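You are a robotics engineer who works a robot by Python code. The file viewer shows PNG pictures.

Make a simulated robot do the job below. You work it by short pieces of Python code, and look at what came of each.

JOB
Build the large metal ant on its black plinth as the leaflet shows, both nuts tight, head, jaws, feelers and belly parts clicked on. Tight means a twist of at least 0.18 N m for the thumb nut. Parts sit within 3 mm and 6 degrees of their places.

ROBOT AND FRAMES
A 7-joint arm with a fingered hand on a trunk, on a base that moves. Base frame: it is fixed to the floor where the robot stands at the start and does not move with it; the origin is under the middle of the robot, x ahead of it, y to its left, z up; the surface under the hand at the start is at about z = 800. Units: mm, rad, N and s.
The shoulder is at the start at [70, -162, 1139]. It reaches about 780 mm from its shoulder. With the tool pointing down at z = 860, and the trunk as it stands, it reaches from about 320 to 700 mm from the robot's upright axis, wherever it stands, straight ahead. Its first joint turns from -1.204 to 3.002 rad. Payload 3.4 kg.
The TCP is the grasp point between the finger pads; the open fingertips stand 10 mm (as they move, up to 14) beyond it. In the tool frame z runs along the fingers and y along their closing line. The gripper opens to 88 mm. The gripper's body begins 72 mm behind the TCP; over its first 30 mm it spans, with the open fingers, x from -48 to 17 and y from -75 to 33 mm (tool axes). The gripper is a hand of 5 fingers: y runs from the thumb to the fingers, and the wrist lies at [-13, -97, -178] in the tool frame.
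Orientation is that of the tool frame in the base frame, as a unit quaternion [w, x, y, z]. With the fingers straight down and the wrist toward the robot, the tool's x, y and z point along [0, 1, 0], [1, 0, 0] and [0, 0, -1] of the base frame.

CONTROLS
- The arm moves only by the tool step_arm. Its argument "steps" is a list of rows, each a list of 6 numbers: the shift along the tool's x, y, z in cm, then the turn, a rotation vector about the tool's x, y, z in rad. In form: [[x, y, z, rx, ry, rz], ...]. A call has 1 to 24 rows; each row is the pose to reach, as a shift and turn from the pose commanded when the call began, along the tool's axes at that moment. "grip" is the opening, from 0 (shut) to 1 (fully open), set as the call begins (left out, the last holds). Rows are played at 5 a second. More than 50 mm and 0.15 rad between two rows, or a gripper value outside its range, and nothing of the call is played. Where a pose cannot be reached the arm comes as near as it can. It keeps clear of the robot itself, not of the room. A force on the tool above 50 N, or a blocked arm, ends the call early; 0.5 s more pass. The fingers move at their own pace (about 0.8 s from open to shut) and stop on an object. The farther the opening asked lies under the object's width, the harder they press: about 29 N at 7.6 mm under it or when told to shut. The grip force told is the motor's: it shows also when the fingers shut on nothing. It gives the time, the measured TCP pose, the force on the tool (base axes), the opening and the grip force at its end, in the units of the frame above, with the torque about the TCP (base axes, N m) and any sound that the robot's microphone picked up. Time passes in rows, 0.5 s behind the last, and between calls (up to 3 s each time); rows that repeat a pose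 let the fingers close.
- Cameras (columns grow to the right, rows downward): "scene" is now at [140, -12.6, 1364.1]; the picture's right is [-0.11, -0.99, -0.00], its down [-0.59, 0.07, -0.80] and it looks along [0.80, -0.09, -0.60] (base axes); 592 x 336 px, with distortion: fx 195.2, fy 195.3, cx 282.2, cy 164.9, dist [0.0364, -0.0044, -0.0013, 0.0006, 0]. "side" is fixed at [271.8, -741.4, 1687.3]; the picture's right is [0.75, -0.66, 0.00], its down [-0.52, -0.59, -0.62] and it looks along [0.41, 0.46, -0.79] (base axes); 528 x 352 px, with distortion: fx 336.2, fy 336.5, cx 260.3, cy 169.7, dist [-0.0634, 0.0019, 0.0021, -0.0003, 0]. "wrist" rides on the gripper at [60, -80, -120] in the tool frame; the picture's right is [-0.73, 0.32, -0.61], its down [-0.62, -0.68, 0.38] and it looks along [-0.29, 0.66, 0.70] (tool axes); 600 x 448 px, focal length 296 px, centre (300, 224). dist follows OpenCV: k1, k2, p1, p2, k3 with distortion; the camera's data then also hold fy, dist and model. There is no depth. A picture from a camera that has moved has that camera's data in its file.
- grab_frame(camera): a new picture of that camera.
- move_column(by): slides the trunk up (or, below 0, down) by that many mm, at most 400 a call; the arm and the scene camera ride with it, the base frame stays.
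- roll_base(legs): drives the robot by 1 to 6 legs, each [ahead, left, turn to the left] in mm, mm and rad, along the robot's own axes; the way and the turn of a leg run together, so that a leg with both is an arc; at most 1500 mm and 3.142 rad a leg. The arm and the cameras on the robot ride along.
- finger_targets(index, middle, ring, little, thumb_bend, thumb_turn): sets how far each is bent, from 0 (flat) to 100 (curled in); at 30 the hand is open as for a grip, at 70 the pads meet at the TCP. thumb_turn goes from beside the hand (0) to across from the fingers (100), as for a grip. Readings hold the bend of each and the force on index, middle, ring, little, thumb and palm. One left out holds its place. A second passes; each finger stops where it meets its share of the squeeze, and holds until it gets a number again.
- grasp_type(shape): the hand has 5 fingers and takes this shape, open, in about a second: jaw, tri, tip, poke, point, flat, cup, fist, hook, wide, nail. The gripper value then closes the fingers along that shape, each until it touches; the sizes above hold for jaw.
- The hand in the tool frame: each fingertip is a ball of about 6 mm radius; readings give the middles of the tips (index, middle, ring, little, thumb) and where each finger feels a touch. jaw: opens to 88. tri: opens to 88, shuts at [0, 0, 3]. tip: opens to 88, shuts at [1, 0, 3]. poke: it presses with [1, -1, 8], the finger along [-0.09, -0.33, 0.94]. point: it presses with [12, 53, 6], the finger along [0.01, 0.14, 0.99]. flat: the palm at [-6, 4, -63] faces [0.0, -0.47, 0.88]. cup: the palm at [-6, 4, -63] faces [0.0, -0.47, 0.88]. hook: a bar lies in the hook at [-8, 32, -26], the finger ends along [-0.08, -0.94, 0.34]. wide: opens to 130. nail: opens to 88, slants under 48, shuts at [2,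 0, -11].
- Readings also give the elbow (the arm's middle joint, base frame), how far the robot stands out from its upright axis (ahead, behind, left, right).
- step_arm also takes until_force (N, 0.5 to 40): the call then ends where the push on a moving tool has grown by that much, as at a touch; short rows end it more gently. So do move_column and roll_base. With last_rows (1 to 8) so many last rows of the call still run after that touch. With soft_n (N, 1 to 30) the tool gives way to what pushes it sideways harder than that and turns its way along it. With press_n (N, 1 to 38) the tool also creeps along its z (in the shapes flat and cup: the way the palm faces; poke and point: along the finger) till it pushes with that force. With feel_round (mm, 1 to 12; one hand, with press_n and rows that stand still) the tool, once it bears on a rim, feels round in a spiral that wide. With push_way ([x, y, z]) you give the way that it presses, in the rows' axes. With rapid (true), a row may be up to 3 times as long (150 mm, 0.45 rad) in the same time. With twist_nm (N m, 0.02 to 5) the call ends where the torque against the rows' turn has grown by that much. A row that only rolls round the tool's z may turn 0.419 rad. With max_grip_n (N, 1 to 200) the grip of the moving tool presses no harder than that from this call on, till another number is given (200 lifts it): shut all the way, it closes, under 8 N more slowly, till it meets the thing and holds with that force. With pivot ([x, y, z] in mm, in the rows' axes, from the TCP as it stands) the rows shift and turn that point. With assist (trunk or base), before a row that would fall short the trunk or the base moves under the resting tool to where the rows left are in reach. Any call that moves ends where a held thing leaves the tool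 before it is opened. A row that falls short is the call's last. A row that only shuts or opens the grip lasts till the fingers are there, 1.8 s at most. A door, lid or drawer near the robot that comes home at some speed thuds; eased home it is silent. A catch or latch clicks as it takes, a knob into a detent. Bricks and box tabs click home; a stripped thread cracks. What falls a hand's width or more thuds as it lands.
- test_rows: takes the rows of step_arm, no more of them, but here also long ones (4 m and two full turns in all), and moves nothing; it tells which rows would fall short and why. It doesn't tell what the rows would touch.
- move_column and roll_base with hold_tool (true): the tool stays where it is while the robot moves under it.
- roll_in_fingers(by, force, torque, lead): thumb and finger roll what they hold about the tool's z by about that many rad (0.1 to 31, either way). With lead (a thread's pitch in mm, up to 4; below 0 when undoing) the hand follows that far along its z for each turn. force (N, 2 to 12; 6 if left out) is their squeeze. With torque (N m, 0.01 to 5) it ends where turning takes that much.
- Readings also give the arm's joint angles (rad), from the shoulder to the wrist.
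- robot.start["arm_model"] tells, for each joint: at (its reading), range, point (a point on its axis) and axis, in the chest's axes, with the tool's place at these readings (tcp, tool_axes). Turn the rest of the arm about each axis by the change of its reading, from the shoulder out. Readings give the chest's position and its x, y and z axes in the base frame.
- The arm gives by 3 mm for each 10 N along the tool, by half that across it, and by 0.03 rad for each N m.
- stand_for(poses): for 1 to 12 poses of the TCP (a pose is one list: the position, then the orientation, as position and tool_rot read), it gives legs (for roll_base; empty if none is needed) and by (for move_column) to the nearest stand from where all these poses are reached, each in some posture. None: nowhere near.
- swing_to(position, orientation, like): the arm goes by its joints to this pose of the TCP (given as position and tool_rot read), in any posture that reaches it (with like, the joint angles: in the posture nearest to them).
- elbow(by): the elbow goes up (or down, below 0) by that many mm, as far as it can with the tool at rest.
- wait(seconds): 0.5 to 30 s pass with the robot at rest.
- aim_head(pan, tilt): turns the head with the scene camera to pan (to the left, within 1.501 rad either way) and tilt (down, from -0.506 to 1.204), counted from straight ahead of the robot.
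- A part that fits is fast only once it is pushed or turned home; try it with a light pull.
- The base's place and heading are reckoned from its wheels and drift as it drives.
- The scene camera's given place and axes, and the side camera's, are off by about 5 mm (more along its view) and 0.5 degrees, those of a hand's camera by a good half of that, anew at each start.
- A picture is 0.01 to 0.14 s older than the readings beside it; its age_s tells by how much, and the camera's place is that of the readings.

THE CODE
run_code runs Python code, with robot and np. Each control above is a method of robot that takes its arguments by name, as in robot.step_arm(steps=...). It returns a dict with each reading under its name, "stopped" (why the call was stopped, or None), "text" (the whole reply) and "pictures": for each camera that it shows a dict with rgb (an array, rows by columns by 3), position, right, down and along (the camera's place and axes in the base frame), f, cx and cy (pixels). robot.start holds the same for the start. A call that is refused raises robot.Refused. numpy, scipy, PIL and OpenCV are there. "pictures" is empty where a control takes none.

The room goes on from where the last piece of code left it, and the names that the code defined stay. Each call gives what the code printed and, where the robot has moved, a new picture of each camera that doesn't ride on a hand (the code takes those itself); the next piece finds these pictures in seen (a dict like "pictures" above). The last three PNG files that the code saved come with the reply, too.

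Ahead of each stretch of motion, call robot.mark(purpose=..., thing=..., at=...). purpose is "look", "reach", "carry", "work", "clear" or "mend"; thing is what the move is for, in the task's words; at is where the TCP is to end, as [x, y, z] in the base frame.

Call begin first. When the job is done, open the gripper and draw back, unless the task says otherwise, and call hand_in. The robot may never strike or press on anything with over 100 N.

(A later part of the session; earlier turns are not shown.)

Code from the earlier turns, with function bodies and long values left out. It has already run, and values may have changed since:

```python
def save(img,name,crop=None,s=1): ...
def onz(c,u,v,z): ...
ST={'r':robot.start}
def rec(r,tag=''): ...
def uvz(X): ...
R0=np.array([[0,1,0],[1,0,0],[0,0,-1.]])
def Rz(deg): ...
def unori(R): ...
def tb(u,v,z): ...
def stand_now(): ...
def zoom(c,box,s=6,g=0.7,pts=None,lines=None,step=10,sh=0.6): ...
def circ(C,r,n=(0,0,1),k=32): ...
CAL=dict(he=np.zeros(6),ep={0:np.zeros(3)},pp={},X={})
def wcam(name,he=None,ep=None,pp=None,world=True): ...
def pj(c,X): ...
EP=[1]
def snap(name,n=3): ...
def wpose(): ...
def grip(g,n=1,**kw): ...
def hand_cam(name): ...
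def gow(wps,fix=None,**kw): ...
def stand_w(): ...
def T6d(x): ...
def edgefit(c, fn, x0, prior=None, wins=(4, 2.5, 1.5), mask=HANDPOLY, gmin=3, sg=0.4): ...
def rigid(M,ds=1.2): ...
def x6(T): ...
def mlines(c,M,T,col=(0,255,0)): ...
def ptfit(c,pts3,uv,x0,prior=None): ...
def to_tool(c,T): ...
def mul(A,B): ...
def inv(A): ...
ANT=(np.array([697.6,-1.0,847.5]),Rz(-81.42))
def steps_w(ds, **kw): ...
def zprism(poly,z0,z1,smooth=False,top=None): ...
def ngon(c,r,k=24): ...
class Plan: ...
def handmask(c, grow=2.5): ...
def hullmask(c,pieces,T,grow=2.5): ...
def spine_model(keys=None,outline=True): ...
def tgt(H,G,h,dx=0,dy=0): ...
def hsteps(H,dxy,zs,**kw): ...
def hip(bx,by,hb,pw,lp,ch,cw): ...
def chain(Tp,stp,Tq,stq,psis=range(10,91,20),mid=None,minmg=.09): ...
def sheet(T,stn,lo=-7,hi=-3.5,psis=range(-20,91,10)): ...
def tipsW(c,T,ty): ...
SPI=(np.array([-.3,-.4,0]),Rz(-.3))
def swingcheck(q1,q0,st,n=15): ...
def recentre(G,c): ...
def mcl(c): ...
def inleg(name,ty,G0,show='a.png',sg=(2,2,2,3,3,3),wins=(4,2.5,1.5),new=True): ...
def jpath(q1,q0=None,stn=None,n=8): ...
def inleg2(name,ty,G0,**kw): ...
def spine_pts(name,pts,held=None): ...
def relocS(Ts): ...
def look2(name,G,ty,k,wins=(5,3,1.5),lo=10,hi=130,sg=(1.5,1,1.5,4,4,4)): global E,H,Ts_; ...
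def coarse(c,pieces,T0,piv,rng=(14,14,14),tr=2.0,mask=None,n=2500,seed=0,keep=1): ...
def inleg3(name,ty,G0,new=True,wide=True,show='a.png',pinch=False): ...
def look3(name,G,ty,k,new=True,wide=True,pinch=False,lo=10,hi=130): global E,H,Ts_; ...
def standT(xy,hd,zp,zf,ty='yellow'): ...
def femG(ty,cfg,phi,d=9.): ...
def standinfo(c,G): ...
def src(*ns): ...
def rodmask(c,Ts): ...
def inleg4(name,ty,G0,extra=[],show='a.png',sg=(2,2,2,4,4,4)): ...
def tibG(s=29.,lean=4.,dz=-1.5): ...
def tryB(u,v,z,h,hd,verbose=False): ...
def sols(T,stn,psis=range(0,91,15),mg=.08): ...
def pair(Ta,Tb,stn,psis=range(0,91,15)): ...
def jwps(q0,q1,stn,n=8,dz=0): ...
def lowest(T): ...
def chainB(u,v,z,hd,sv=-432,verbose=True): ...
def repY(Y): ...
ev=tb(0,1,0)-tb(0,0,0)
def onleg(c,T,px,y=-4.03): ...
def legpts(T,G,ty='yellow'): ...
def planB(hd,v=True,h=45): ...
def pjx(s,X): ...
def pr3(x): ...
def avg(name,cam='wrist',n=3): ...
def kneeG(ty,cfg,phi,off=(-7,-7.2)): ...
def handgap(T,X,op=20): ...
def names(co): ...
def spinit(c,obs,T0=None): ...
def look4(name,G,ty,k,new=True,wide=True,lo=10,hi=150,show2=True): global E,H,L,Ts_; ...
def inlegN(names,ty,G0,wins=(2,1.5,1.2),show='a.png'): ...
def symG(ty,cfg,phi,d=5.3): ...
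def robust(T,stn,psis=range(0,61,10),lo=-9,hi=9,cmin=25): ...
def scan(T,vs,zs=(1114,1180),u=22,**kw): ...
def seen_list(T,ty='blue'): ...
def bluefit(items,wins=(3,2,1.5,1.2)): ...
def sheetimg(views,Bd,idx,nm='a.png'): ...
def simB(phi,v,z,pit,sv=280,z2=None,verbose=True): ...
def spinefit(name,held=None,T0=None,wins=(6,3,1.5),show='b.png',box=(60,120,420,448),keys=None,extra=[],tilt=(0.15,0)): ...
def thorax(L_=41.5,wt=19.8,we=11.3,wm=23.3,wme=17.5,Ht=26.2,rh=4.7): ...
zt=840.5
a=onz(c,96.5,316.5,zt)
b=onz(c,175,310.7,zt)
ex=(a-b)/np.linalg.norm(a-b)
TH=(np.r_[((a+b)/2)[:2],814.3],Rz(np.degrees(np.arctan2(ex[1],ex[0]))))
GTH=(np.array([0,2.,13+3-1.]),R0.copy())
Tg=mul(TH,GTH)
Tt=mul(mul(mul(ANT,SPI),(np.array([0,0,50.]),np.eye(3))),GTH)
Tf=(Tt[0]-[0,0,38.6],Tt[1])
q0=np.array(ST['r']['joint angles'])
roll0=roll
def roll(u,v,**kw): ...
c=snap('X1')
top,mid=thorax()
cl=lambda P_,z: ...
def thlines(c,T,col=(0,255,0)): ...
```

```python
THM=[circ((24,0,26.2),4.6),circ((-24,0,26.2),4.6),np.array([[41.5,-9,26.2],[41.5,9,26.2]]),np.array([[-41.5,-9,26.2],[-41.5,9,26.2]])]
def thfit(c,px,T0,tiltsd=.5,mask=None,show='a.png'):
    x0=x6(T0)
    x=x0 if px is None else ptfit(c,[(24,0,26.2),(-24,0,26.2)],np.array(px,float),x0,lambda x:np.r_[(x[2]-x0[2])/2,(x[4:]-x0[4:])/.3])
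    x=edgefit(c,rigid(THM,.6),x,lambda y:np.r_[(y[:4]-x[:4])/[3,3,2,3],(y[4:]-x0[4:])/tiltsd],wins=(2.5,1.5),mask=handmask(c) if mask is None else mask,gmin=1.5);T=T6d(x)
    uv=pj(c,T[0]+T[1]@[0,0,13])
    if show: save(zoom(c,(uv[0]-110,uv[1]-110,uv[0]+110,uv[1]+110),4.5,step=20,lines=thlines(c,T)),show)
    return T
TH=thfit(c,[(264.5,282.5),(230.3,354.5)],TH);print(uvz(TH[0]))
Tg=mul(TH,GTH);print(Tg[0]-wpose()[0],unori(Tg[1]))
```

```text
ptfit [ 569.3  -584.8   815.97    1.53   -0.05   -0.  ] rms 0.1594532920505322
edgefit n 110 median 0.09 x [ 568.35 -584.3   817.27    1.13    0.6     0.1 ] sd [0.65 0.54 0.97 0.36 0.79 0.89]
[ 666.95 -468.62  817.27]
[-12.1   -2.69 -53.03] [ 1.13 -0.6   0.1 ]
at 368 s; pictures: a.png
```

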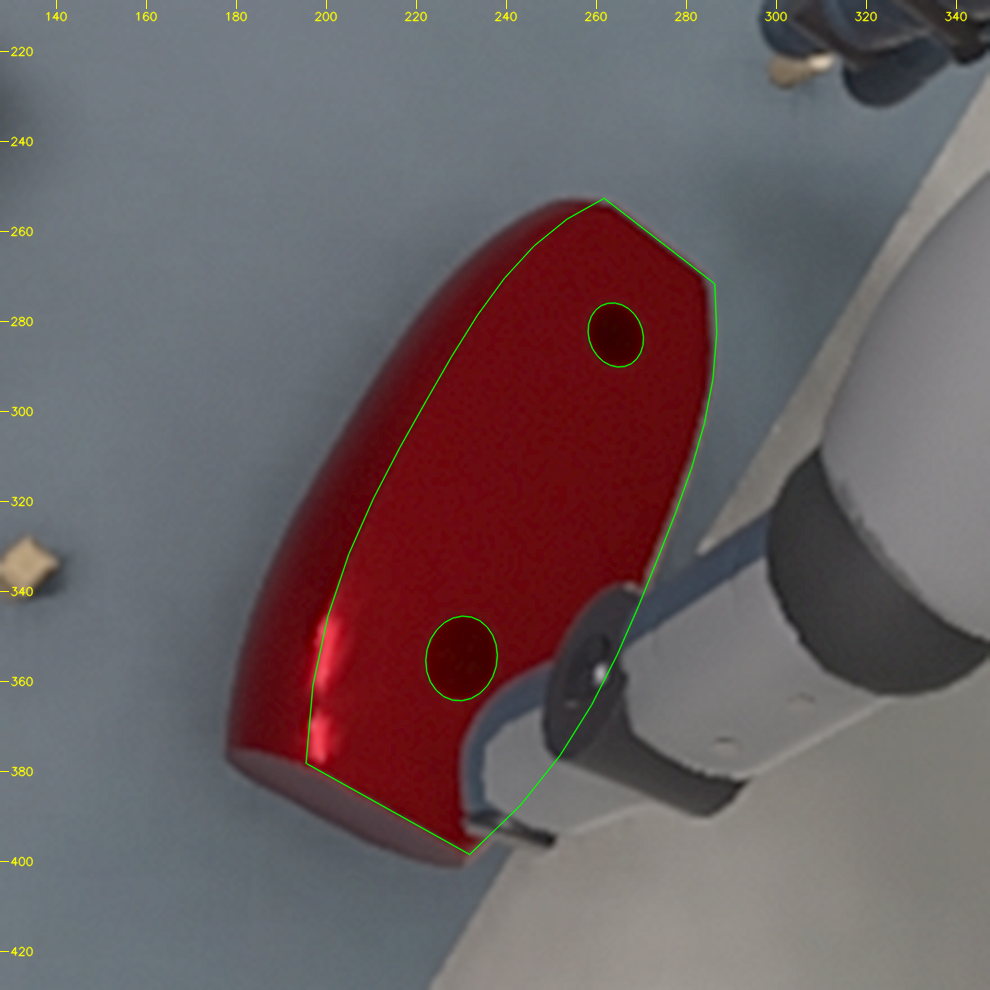

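```python
TH=T6d([568.8,-584.5,814.5,1.3,0,0]);GTH=(np.array([0,1.0,16.]),R0.copy());Tg=mul(TH,GTH)
r=rec(robot.finger_targets(index=25,middle=25,thumb_bend=29));print(r['fingertips'],r['bend'])
r=gow([(Tg[0]+[0,0,24],Tg[1])],v=18)
c=snap('X2');T2=thfit(c,None,(TH[0]+[0,0,2],TH[1]));tp=(np.array(c['r']['fingertips'])[[0,1,4]]@c['tR'].T+c['tp']-T2[0])@T2[1];print(tp.round(1))
```

```text
[[6.8, 54.9, 0.6], [-9.6, 56.6, 2.7], [-21.2, -5.4, -47.1], [-31.3, -6.9, -51.9], [0.8, -52.1, 1.6]] [25.0, 25.0, 95.0, 97.0, 22.0, 97.0]
t 372.0 F [-0.6, -0.1, 0.3] T [-0.03, -0.01, 0.0] w 91.5 ff 0.0 [0.0, 0.0, 0.1, 0.0, 0.0, 0.2] q [0.176, 1.871, -1.161, 1.751, -2.683, 0.443, -1.127]
   world [ 568.79 -584.16  852.5 ] [ 1.58 -0.    0.  ] err [-0.01 -0.66 -2.  ] psi 35 clear 354
edgefit n 103 median 0.14 x [ 569.03 -584.42  815.95    1.02    0.4     0.  ] sd [0.89 0.61 1.07 0.39 0.69 0.83]
[[ 53.8   6.7  36. ]
 [ 56.2  -8.8  34.2]
 [-52.6   0.6  34.6]]
at 372 s; pictures: scene, side, a.png
```

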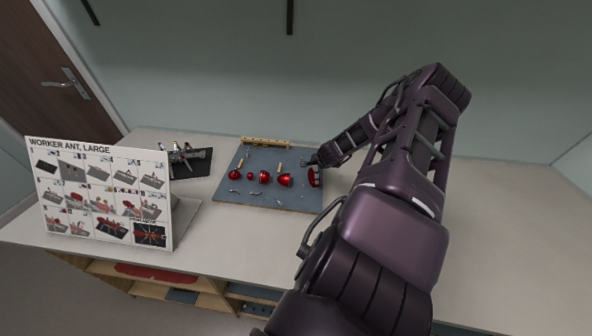

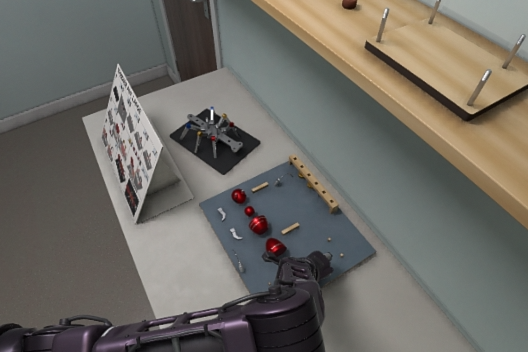

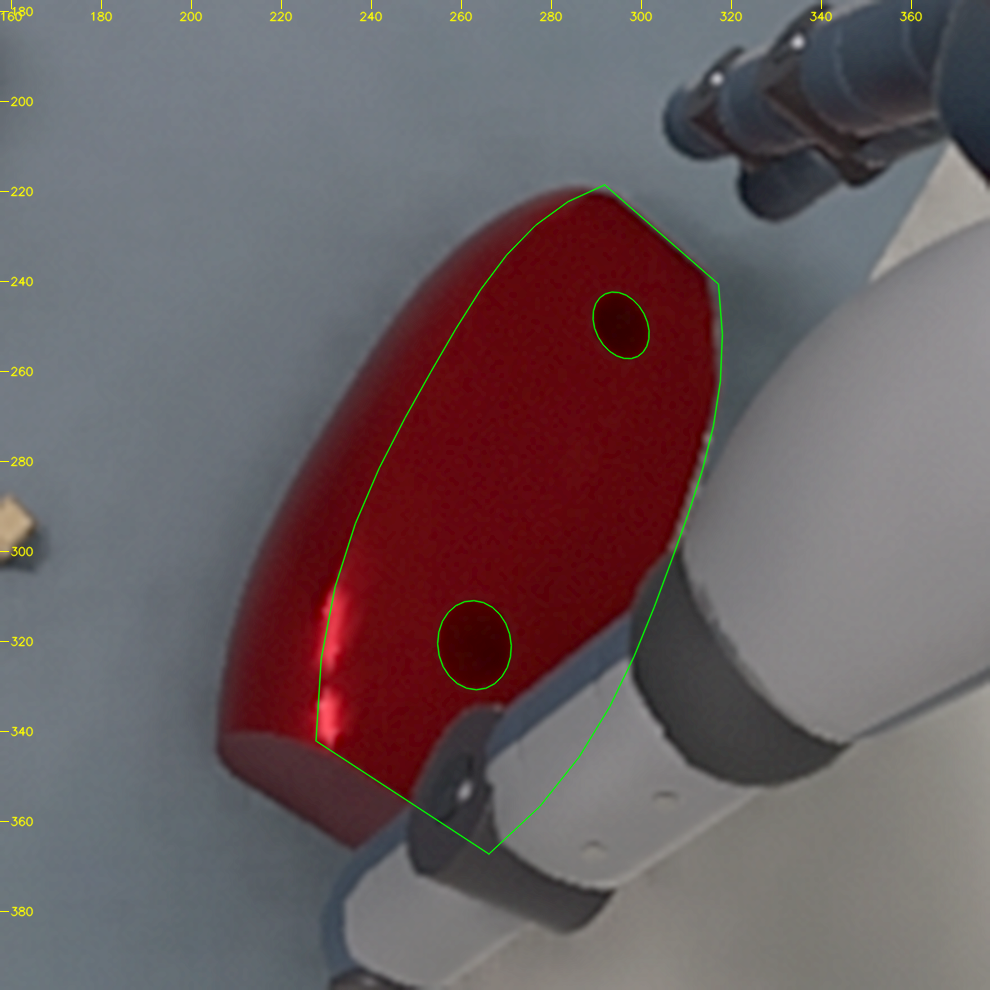

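```python
d=T2[1]@np.array([-0.8,0.3,-18.5])
r=steps_w([d*[.5,.5,.3],d*[1,1,.7],d],until_force=6)
r=grip(0.7,4,max_grip_n=18)
c=snap('X3');T3=thfit(c,None,T2);tp=(np.array(c['r']['fingertips'])[[0,1,4]]@c['tR'].T+c['tp']-T3[0])@T3[1];print(tp.round(1))
```

```text
t 373.3 F [0.1, 0.6, -0.1] T [0.03, 0.0, -0.01] w 91.6 ff 0.3 [0.2, 0.1, 0.1, 0.0, 0.0, 0.0] q [0.192, 1.815, -1.185, 1.719, -2.733, 0.457, -1.101]
   moved [ -0.29  -0.51 -16.7 ] world [ 568.5  -584.67  835.8 ] [ 1.58 -0.    0.  ] clear 356
t 375.6 F [-0.6, -1.2, 2.1] T [0.01, -0.13, 0.0] w 80.6 ff 18.3 [11.8, 8.0, 0.0, 0.0, 19.4, 0.0] q [0.197, 1.813, -1.19, 1.721, -2.744, 0.461, -1.093]
   > mean force: [0.0, -0.14, 1.63]
   > touch: [[6.9, 43.9, -5.7], [-8.1, 44.7, 3.3], -, -, [2.3, -39.6, -7.1]]
   tips [[7.2, 49.3, 2.0], [-8.0, 48.6, 3.1], [-20.8, -4.4, -54.5], [-31.5, -4.8, -59.8], [0.7, -45.3, 3.2]]
edgefit n 48 median 0.14 x [ 569.65 -584.87  816.46    1.41    0.09    0.18] sd [1.61 0.94 1.64 0.53 1.06 1.01]
[[ 47.7   7.6  17.4]
 [ 47.1  -7.6  16.3]
 [-46.9   0.8  16.1]]
at 376 s; pictures: scene, side, a.png
```

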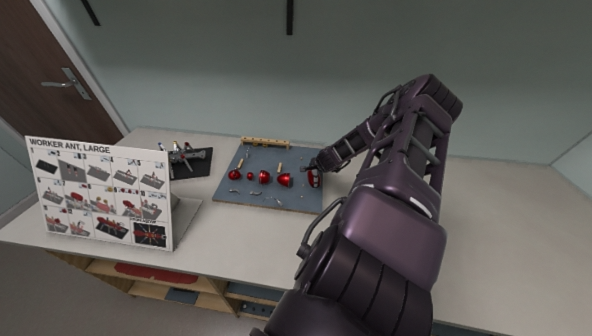

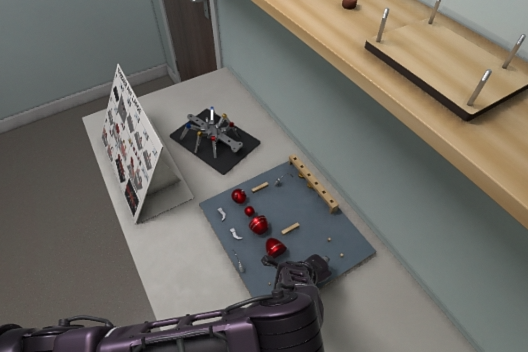

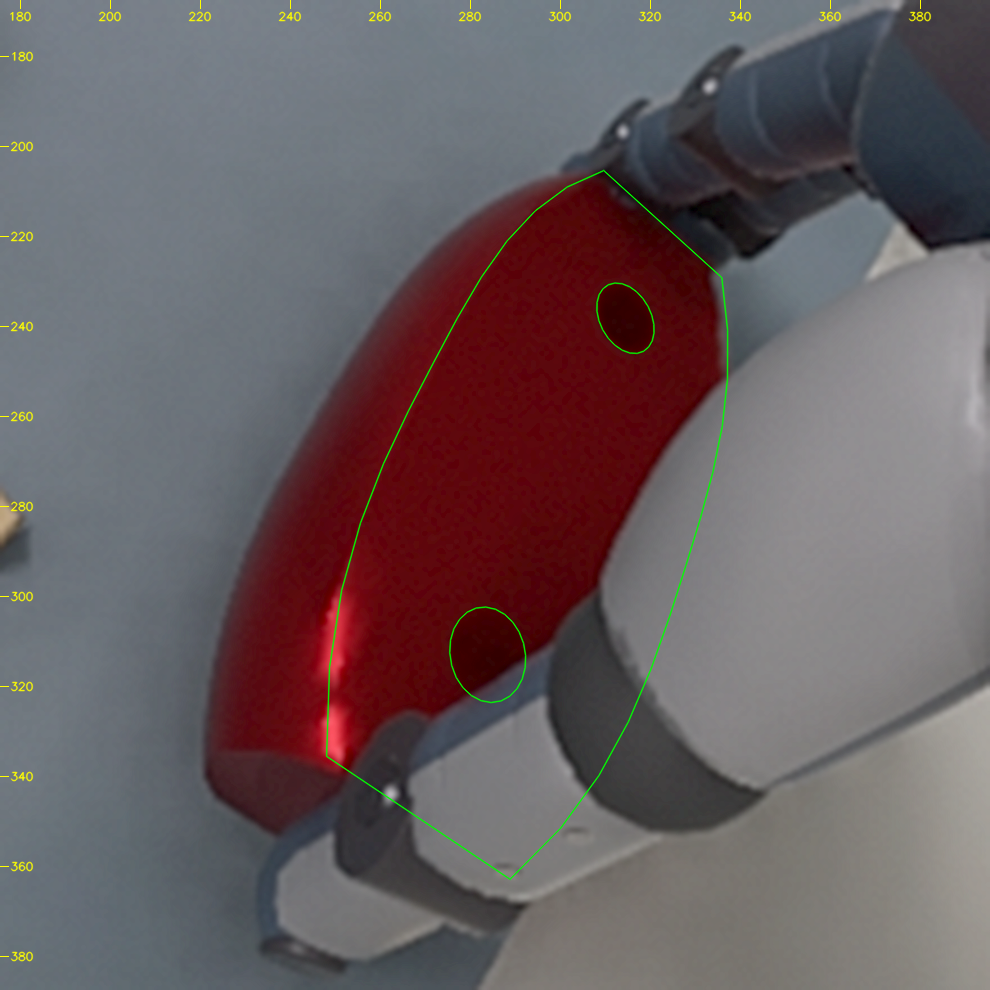

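```python
G=to_tool(c,(T3[0],T3[1]));p,R=wpose()
Tt=mul(mul(mul(ANT,SPI),(np.array([0,0,52.]),np.eye(3))),inv(G))
robot.mark(purpose='carry',thing='thorax',at=[float(a) for a in Tt[0]-[0,0,40]])
r=steps_w([[0,0,2],[0,0,7],[0,0,16],[0,0,30]])
c=snap('X4');T4=thfit(c,None,mul((c['tp'],c['tR']),G),tiltsd=3);G=to_tool(c,T4);print(x6(G),r['fingertips'])
```

```text
t 376.7 F [0.7, -0.5, -1.3] T [0.01, 0.06, 0.01] w 80.9 ff 17.6 [11.3, 8.1, 0.1, 0.1, 19.4, 0.0] q [0.171, 1.902, -1.15, 1.775, -2.656, 0.442, -1.14]
   > touch: [[7.3, 43.3, -6.6], [-8.7, 44.0, 3.7], -, -, [1.6, -39.6, -6.8]]
   moved [-1.6   0.16 27.2 ] world [ 566.5  -584.52  863.  ] [ 1.58 -0.24  0.08] clear 351
edgefit n 48 median 0.11 x [ 568.1  -584.82  842.87    1.52    0.32   -0.09] sd [2.67 1.84 2.7  0.83 1.8  2.4 ]
[ -0.37   1.68  20.12  90.06  -0.08 179.83] [[7.7, 49.5, 2.0], [-8.0, 48.6, 3.1], [-21.2, -3.6, -55.5], [-31.5, -4.8, -59.8], [1.7, -44.6, 3.0]]
at 377 s; pictures: scene, side, a.png
```

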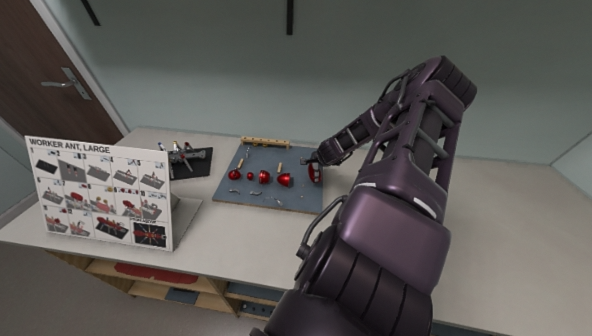

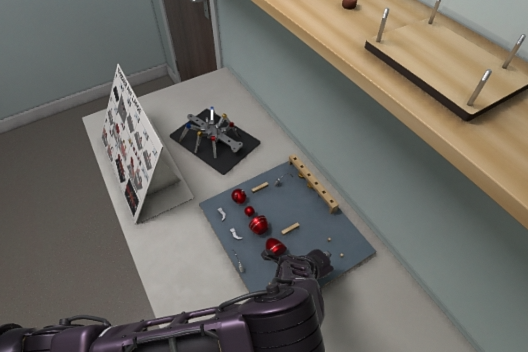

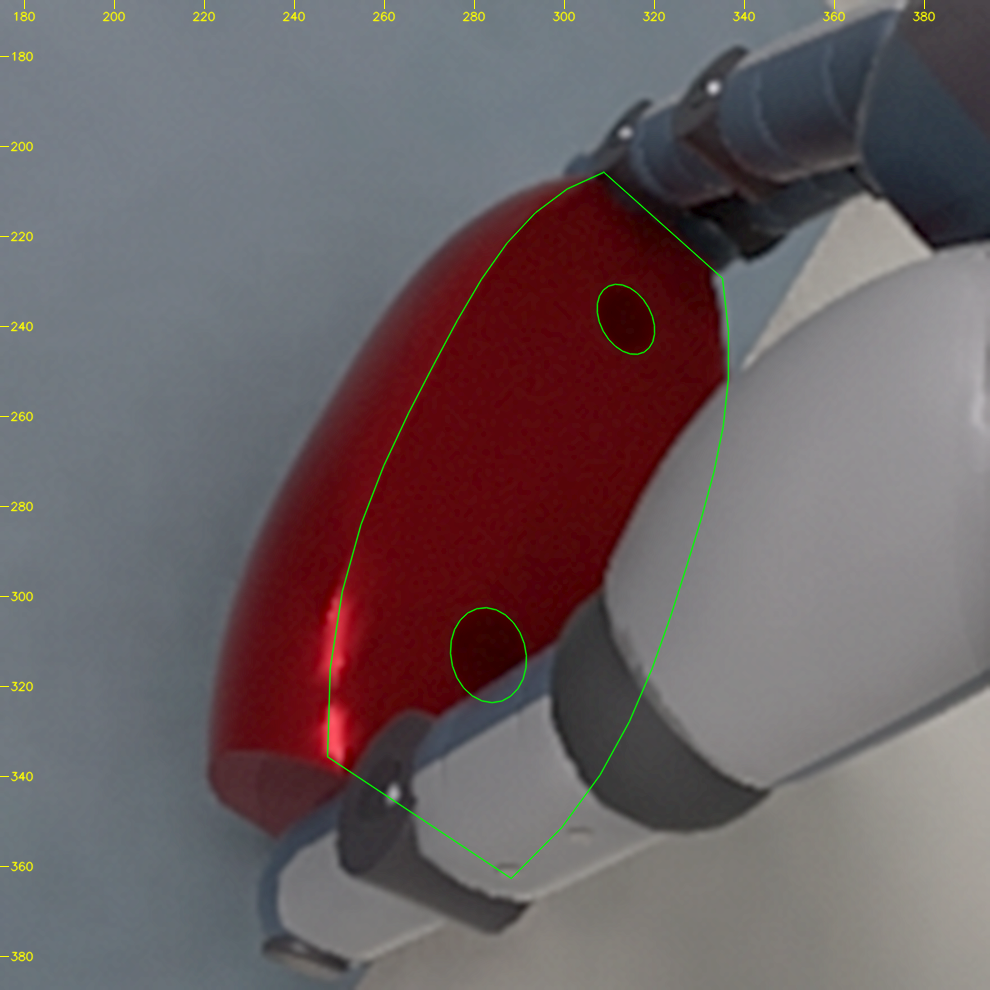

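```python
CAL['ep'][EP[0]][:2]+=(np.array([580.82,-582.05])-TH[0][:2])
p,R=wpose();sv=240;sw=stand_w();print(sw)
Tt=mul(mul(mul(ANT,SPI),(np.array([0,0,52.]),np.eye(3))),inv(G))
rel_=Tt[0]+[0,0,35]-tb(20,sv,0)+tb(sw[0],sw[1],0);print(uvz(rel_),unori(Tt[1]))
W=[(p+[0,0,40],R),(rel_,Tt[1])]
P=Plan(np.array(ST['r']['joint angles']),stand_now()).go(W);ok=P.o[:,0].all();P.stand(sv,u=20).go([Tt])
if ok and P.o[:,0].all() and P.o[:,1].min()>30:
    r=gow(W,v=35,w=0.13)
    r=roll(18,sv)
    c=snap('X5');save(zoom(c,(0,0,600,448),1.8,step=50,lines=mlines(c,spine_model(None),mul(ANT,SPI))+thlines(hand_cam('X5'),G)),'b.png')
```

```text
[  22.12 -484.57   66.59 1178.3 ]
[ 687.04 -594.16  954.62] [-81.66   0.08   0.17]
go       ok clr 349 mg 0.22 |q6| 0.42 [ 0.01  2.06 -0.98  1.55 -1.54  1.06 -0.91] psi 30 clr 420 [ 687. -594.  955.] [-82.   0.   0.]
stand    ok clr 102 mg 0.36 |q6| 1.06 [ 0.01  2.06 -0.98  1.55 -1.54  1.06 -0.91] psi 30 clr 106 [685. 130. 955.] [-82.   0.   0.]
go       ok clr  86 mg 0.36 |q6| 1.04 [-0.03  1.98 -0.97  1.52 -1.6   1.04 -0.85] psi 30 clr 86 [685. 130. 920.] [-82.   0.   0.]
t 380.1 F [0.5, 0.0, -1.4] T [0.02, -0.01, 0.01] w 82.9 ff 18.4 [10.5, 8.5, 0.1, 0.0, 19.3, 0.0] q [0.045, 2.08, -1.009, 1.585, -1.555, 1.058, -0.881]
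   > touch: [[7.0, 44.2, -5.2], [-7.9, 43.0, 3.9], -, -, [1.1, -40.2, -6.8]]
   world [ 563.84 -713.93  956.3 ] [-82.     0.02   0.34] err [-1.   -2.51  1.68] psi 30 clear 419
t 384.3 F [-0.5, -0.3, -1.4] T [-0.01, 0.03, -0.02] w 80.6 ff 18.0 [9.4, 9.0, 0.0, 0.0, 18.6, 0.0] q [0.044, 2.08, -1.009, 1.587, -1.557, 1.059, -0.881]
   > touch: [[7.2, 44.0, -5.9], [-8.8, 44.4, 4.1], -, -, [2.0, -40.2, -7.3]]
stand uv [  19.97  227.16 1178.4 ] hrel 65.4747652145067 elbow [470.1, 26.3, 1308.8]
   world [696.51 -17.61 954.2 ] [687.67 112.02 954.2 ] [-80.97   0.13   0.22] stand [  23.22  213.84   67.05 1178.4 ]
   corrected stand [  23.22  227.11   67.05 1178.4 ]
at 384 s; pictures: scene, side, b.png
```

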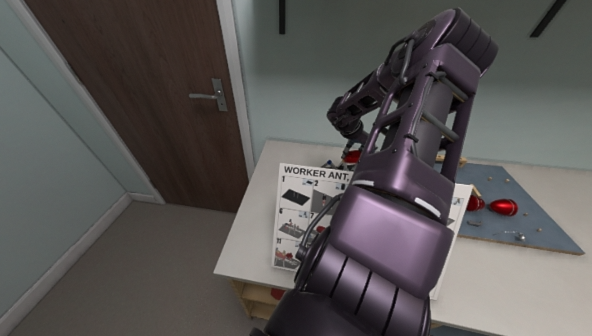

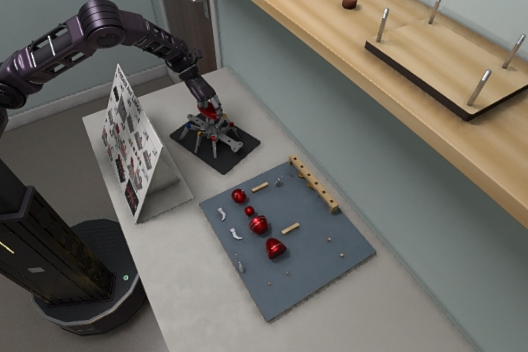

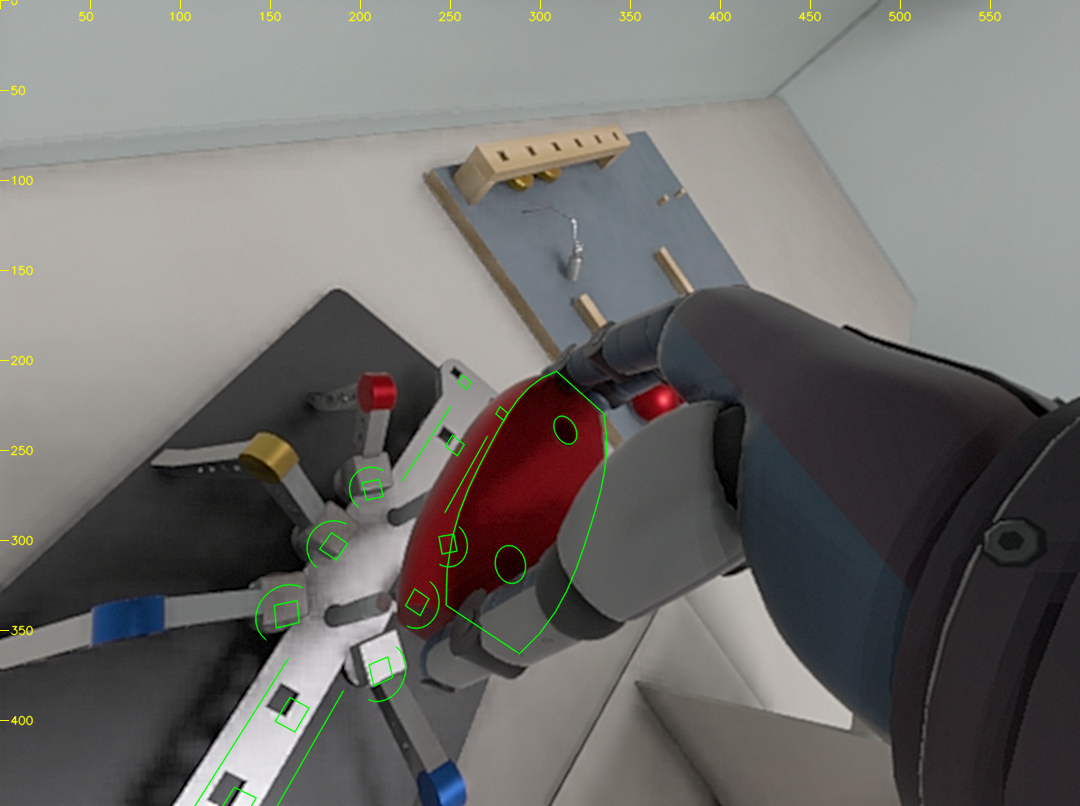

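```python
def thsolid():
    t_,m_=thorax(41.2,19.8,11.3,23.5,17.5);return [zprism(t_,0,13.5,top=m_),zprism(m_,13.5,27,top=t_)]
THS=thsolid()
T0=spinit(c,dict(b1=(157,388),b2=(128,437),head=(248,242),jl=(253.5,206.5)))
Ts_=spinefit('X5',(THS,G),T0,wins=(3,2,1.5),show=None);relocS(Ts_)
Ts_=spinefit('X5',(THS,G),mul(ANT,SPI),wins=(3,2,1.5),show=None);c=wcam('X5');print(stand_w(),x6(SPI))
def rodlines(c,T): return sum([[(pj(c,circ((x_,0,z_),r_)@T[1].T+T[0]),(255,255,0)) for z_,r_ in ((0,4),(44.3,4),(45.5,2.9))] for x_ in (-24,24)],[])
T4=thfit(c,None,mul((c['tp'],c['tR']),G),tiltsd=1,show=None);G=to_tool(c,T4);print(x6(G))
save(zoom(c,(130,190,350,410),4.8,step=20,lines=rodlines(c,mul(Ts_,inv(SPI)))+thlines(c,T4)),'a.png')
```

```text
ptfit [702.77  -3.26 845.52 -81.32  -0.03   0.01] rms 0.5534973208562585
edgefit n 295 median 0.18 x [703.46  -2.38 846.5  -81.21] sd [0.08 0.11 0.35 0.04]
epoch 17 [ 6.59 17.68] 1.07
edgefit n 290 median 0.18 x [697.16  -0.75 846.52 -81.72] sd [0.08 0.11 0.36 0.04]
[  17.64  233.49   66.54 1178.4 ] [-0.3 -0.4  0.  -0.3  0.   0. ]
edgefit n 45 median 0.17 x [692.31  -4.5  933.62 -81.34  -0.05   0.64] sd [1.23 2.11 2.03 0.63 1.33 1.86]
[  -0.66    1.47   20.58   89.86   -0.08 -179.59]
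at 384 s; pictures: a.png
```

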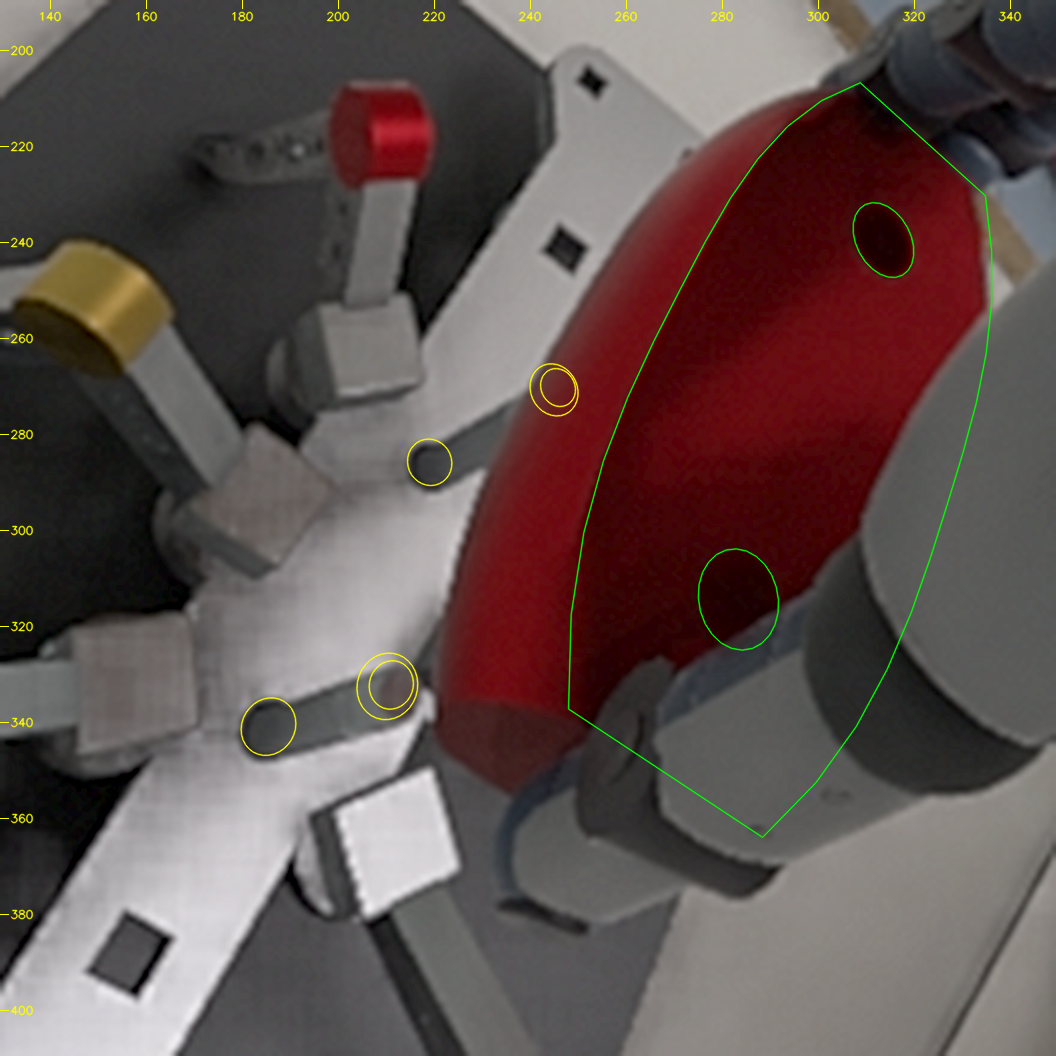

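```python
G=T6d([-0.4,1.4,20.1,89.95,-0.08,-179.85]);Ta=mul(Ts_,inv(SPI));Ta=T6d(np.r_[x6(Ta)[:4],0,0])
Tt=tgt(Ta,G,51.3);r=gow([(Tt[0]+[0,0,14],Tt[1]),Tt],v=16,w=0.06)
c=snap('X6');Ts_=spinefit('X6',(THS,G),Ts_,wins=(4,2,1.5),show=None);Ta=mul(Ts_,inv(SPI))
T4=thfit(c,None,mul((c['tp'],c['tR']),G),tiltsd=.5,show=None);print(x6(to_tool(c,T4)),'in ant',x6(mul(inv(Ta),mul((c['tp'],c['tR']),G))))
save(zoom(c,(150,170,370,390),4.8,step=20,lines=rodlines(c,Ta)+thlines(c,mul((c['tp'],c['tR']),G))+mlines(c,spine_model(['b1','b2','head']),Ts_)),'a.png')
```

```text
t 386.0 F [-0.3, 0.6, -1.5] T [-0.01, 0.0, 0.01] w 82.2 ff 17.6 [9.1, 9.0, 0.0, 0.0, 17.8, 0.0] q [-0.005, 1.983, -0.972, 1.534, -1.614, 1.054, -0.836]
   > touch: [[6.7, 44.3, -4.8], [-7.4, 43.1, 4.2], -, -, [1.0, -39.9, -5.2]]
   world [696.93  -1.64 920.5 ] [-81.48   0.12   0.11] err [-0.95 -2.11  2.59] psi 31 clear 88
edgefit n 239 median 0.16 x [696.6   -2.55 848.07 -81.75] sd [0.12 0.13 0.43 0.04]
edgefit n 42 median 0.16 x [696.52  -2.86 899.92 -81.04  -0.1    0.24] sd [0.72 1.48 1.49 0.5  0.89 0.94]
[  -0.63    1.11   20.58   89.56   -0.02 -179.87] in ant [ 0.15 -0.29 52.33  0.02 -0.19  0.26]
at 386 s; pictures: scene, side, a.png
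```

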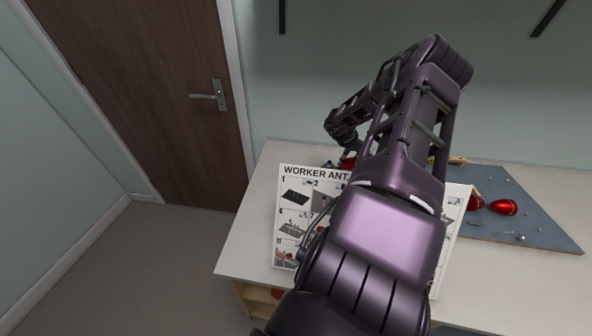

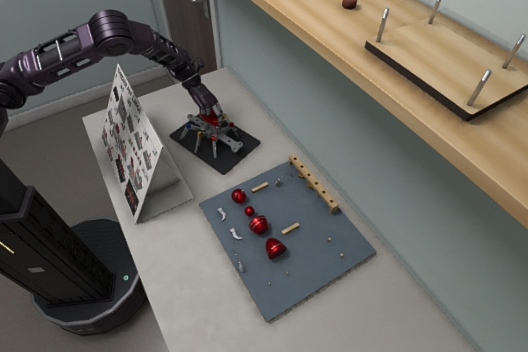

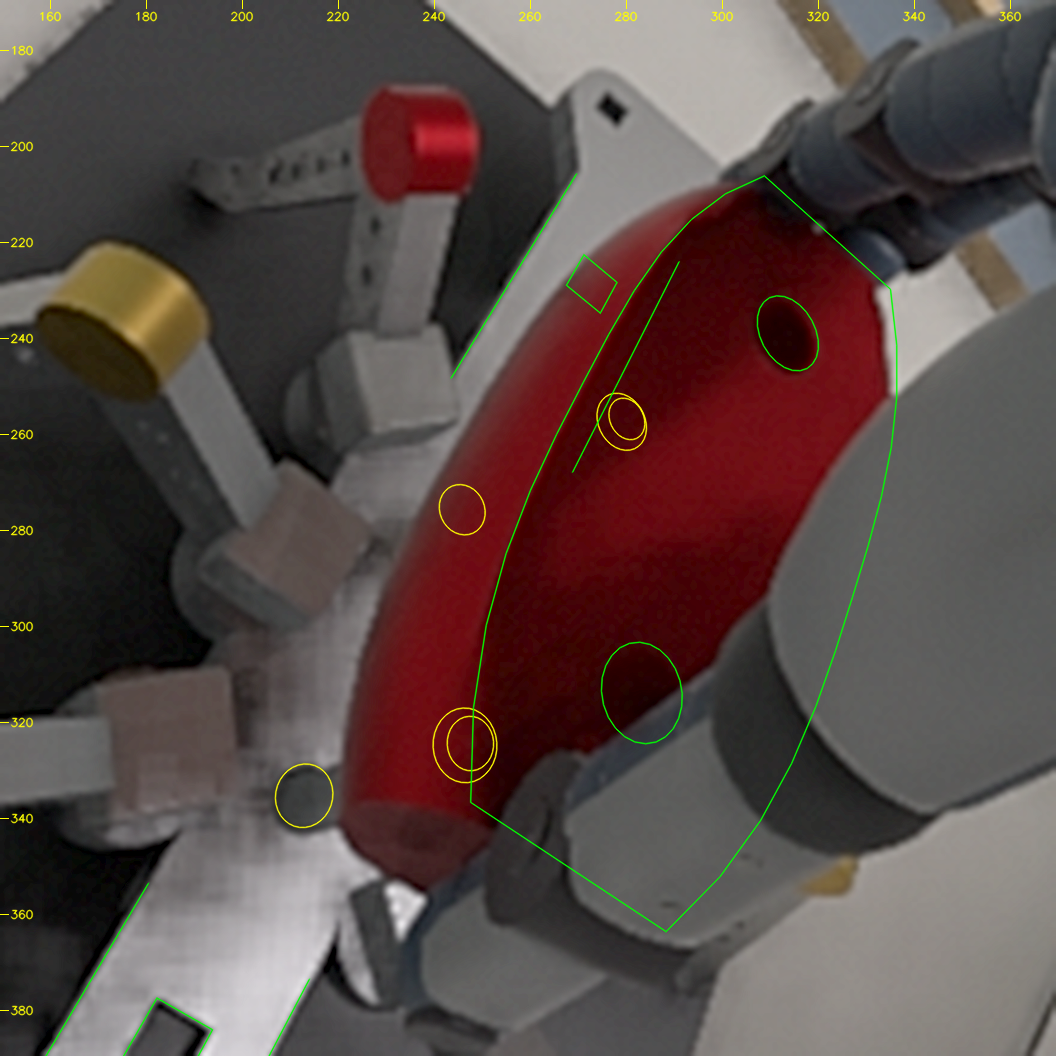

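```python
r=hsteps(Ta,(0,0.2),[3,6,9,13,18,23,28,33,37,39.5,41.5],until_force=7)
c=snap('X7');Ts_=spinefit('X7',(THS,G),Ts_,wins=(4,2,1.5),show=None);Ta=mul(Ts_,inv(SPI))
T4=thfit(c,None,mul((c['tp'],c['tR']),G),tiltsd=.5,show=None);print('in ant',x6(mul(inv(Ta),mul((c['tp'],c['tR']),G))))
save(zoom(c,(170,170,390,390),4.8,step=20),'a.png')
```

```text
t 388.5 F [-0.3, 0.3, 0.6] T [-0.06, -0.01, -0.01] w 81.5 ff 18.0 [8.9, 8.6, 0.0, 0.0, 17.9, 0.0] q [-0.049, 1.874, -0.944, 1.484, -1.691, 1.042, -0.78]
   > touch: [[6.8, 44.3, -4.6], [-8.4, 43.5, 4.5], -, -, [2.0, -39.4, -6.3]]
   moved [  0.21  -0.5  -42.  ] world [697.14  -2.13 878.5 ] [-81.48   0.12   0.11] clear 65
edgefit n 183 median 0.12 x [696.98  -3.06 846.93 -81.81] sd [0.11 0.13 0.31 0.04]
edgefit n 37 median 0.24 x [696.22  -3.78 857.61 -81.77  -0.1    0.27] sd [0.74 1.5  1.52 0.54 0.92 0.98]
in ant [ 0.22 -0.46 11.47  0.08 -0.19  0.26]
at 389 s; pictures: scene, side, a.png
```

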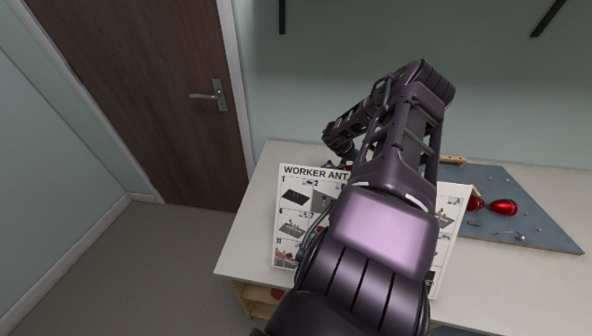

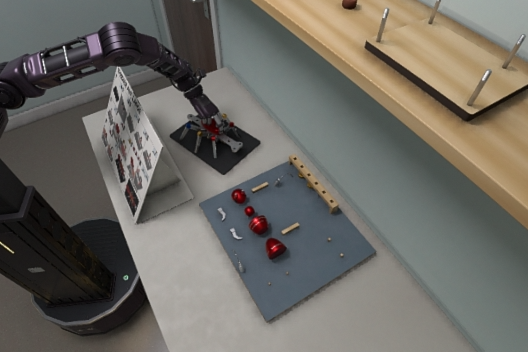

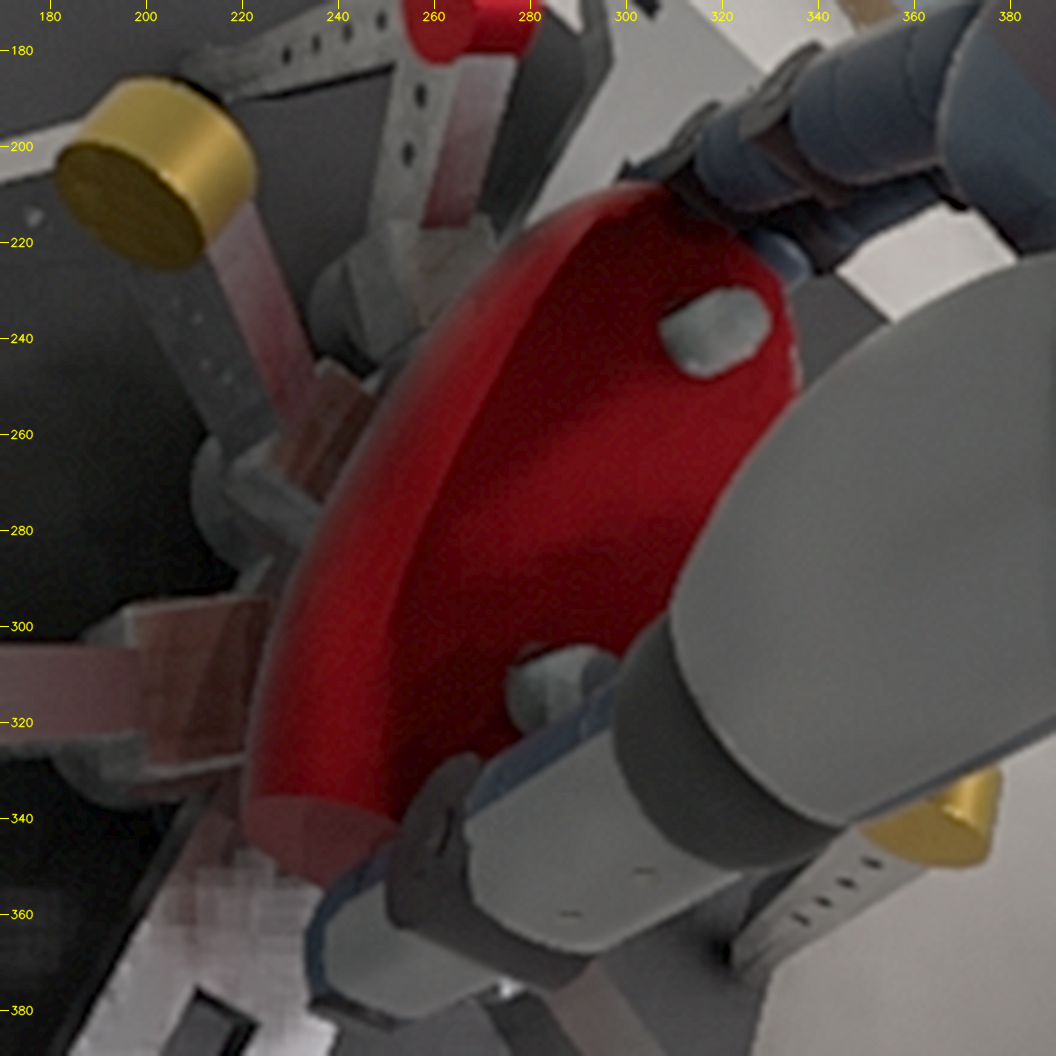

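```python
r=hsteps(Ta,(0,0),[1.2,1.2])
p,R=wpose();robot.mark(purpose='clear',thing='thorax',at=[float(a) for a in p+[0,0,60]])
r=rec(robot.finger_targets(index=24,middle=25,thumb_bend=27));print(r['fingertips'],r['force'])
r=steps_w([[0,0,6],[0,0,18],[0,0,36],[0,0,55],[0,0,66]])
c=snap('X8');Ts_=spinefit('X8',None,Ts_,wins=(4,2,1.5),show=None,extra=hullmask(c,THS,mul(Ta,(np.array([0,0,11.4]),np.eye(3)))));Ta=mul(Ts_,inv(SPI))
save(zoom(c,(120,170,360,410),4.4,step=20,lines=rodlines(c,Ta)+thlines(c,mul(Ta,(np.array([0,0,11.6]),np.eye(3))))),'a.png')
```

```text
t 389.0 F [0.4, 0.3, 3.3] T [-0.14, 0.01, 0.0] w 81.1 ff 17.8 [9.3, 8.8, 0.0, 0.0, 18.2, 0.1] q [-0.051, 1.869, -0.937, 1.477, -1.695, 1.047, -0.782]
   > touch: [[7.4, 43.4, -5.3], [-7.5, 43.8, 4.2], -, -, [1.3, -39.7, -7.6]]
   moved [ 0.2  0.1 -0.3] world [697.34  -2.03 878.2 ] [-81.48   0.24   0.1 ] clear 65
[[6.4, 57.2, -1.2], [-9.4, 57.7, 3.6], [-21.7, -3.6, -55.1], [-31.5, -4.0, -59.9], [-1.8, -53.4, 0.2]] [0.5, -0.3, 0.3]
t 391.4 F [0.2, 0.3, -0.1] T [0.0, 0.03, -0.01] w 94.6 ff 0.1 [0.0, 0.0, 0.0, 0.1, 0.1, 0.0] q [0.014, 2.04, -0.972, 1.553, -1.571, 1.07, -0.873]
   moved [ 1.58  0.83 67.2 ] world [699.11  -0.19 943.5 ] [-81.48   0.12   0.11] clear 101
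edgefit n 320 median 0.25 x [698.13  -2.55 847.14 -81.82] sd [0.09 0.12 0.32 0.04]
at 391 s; pictures: scene, side, a.png
```

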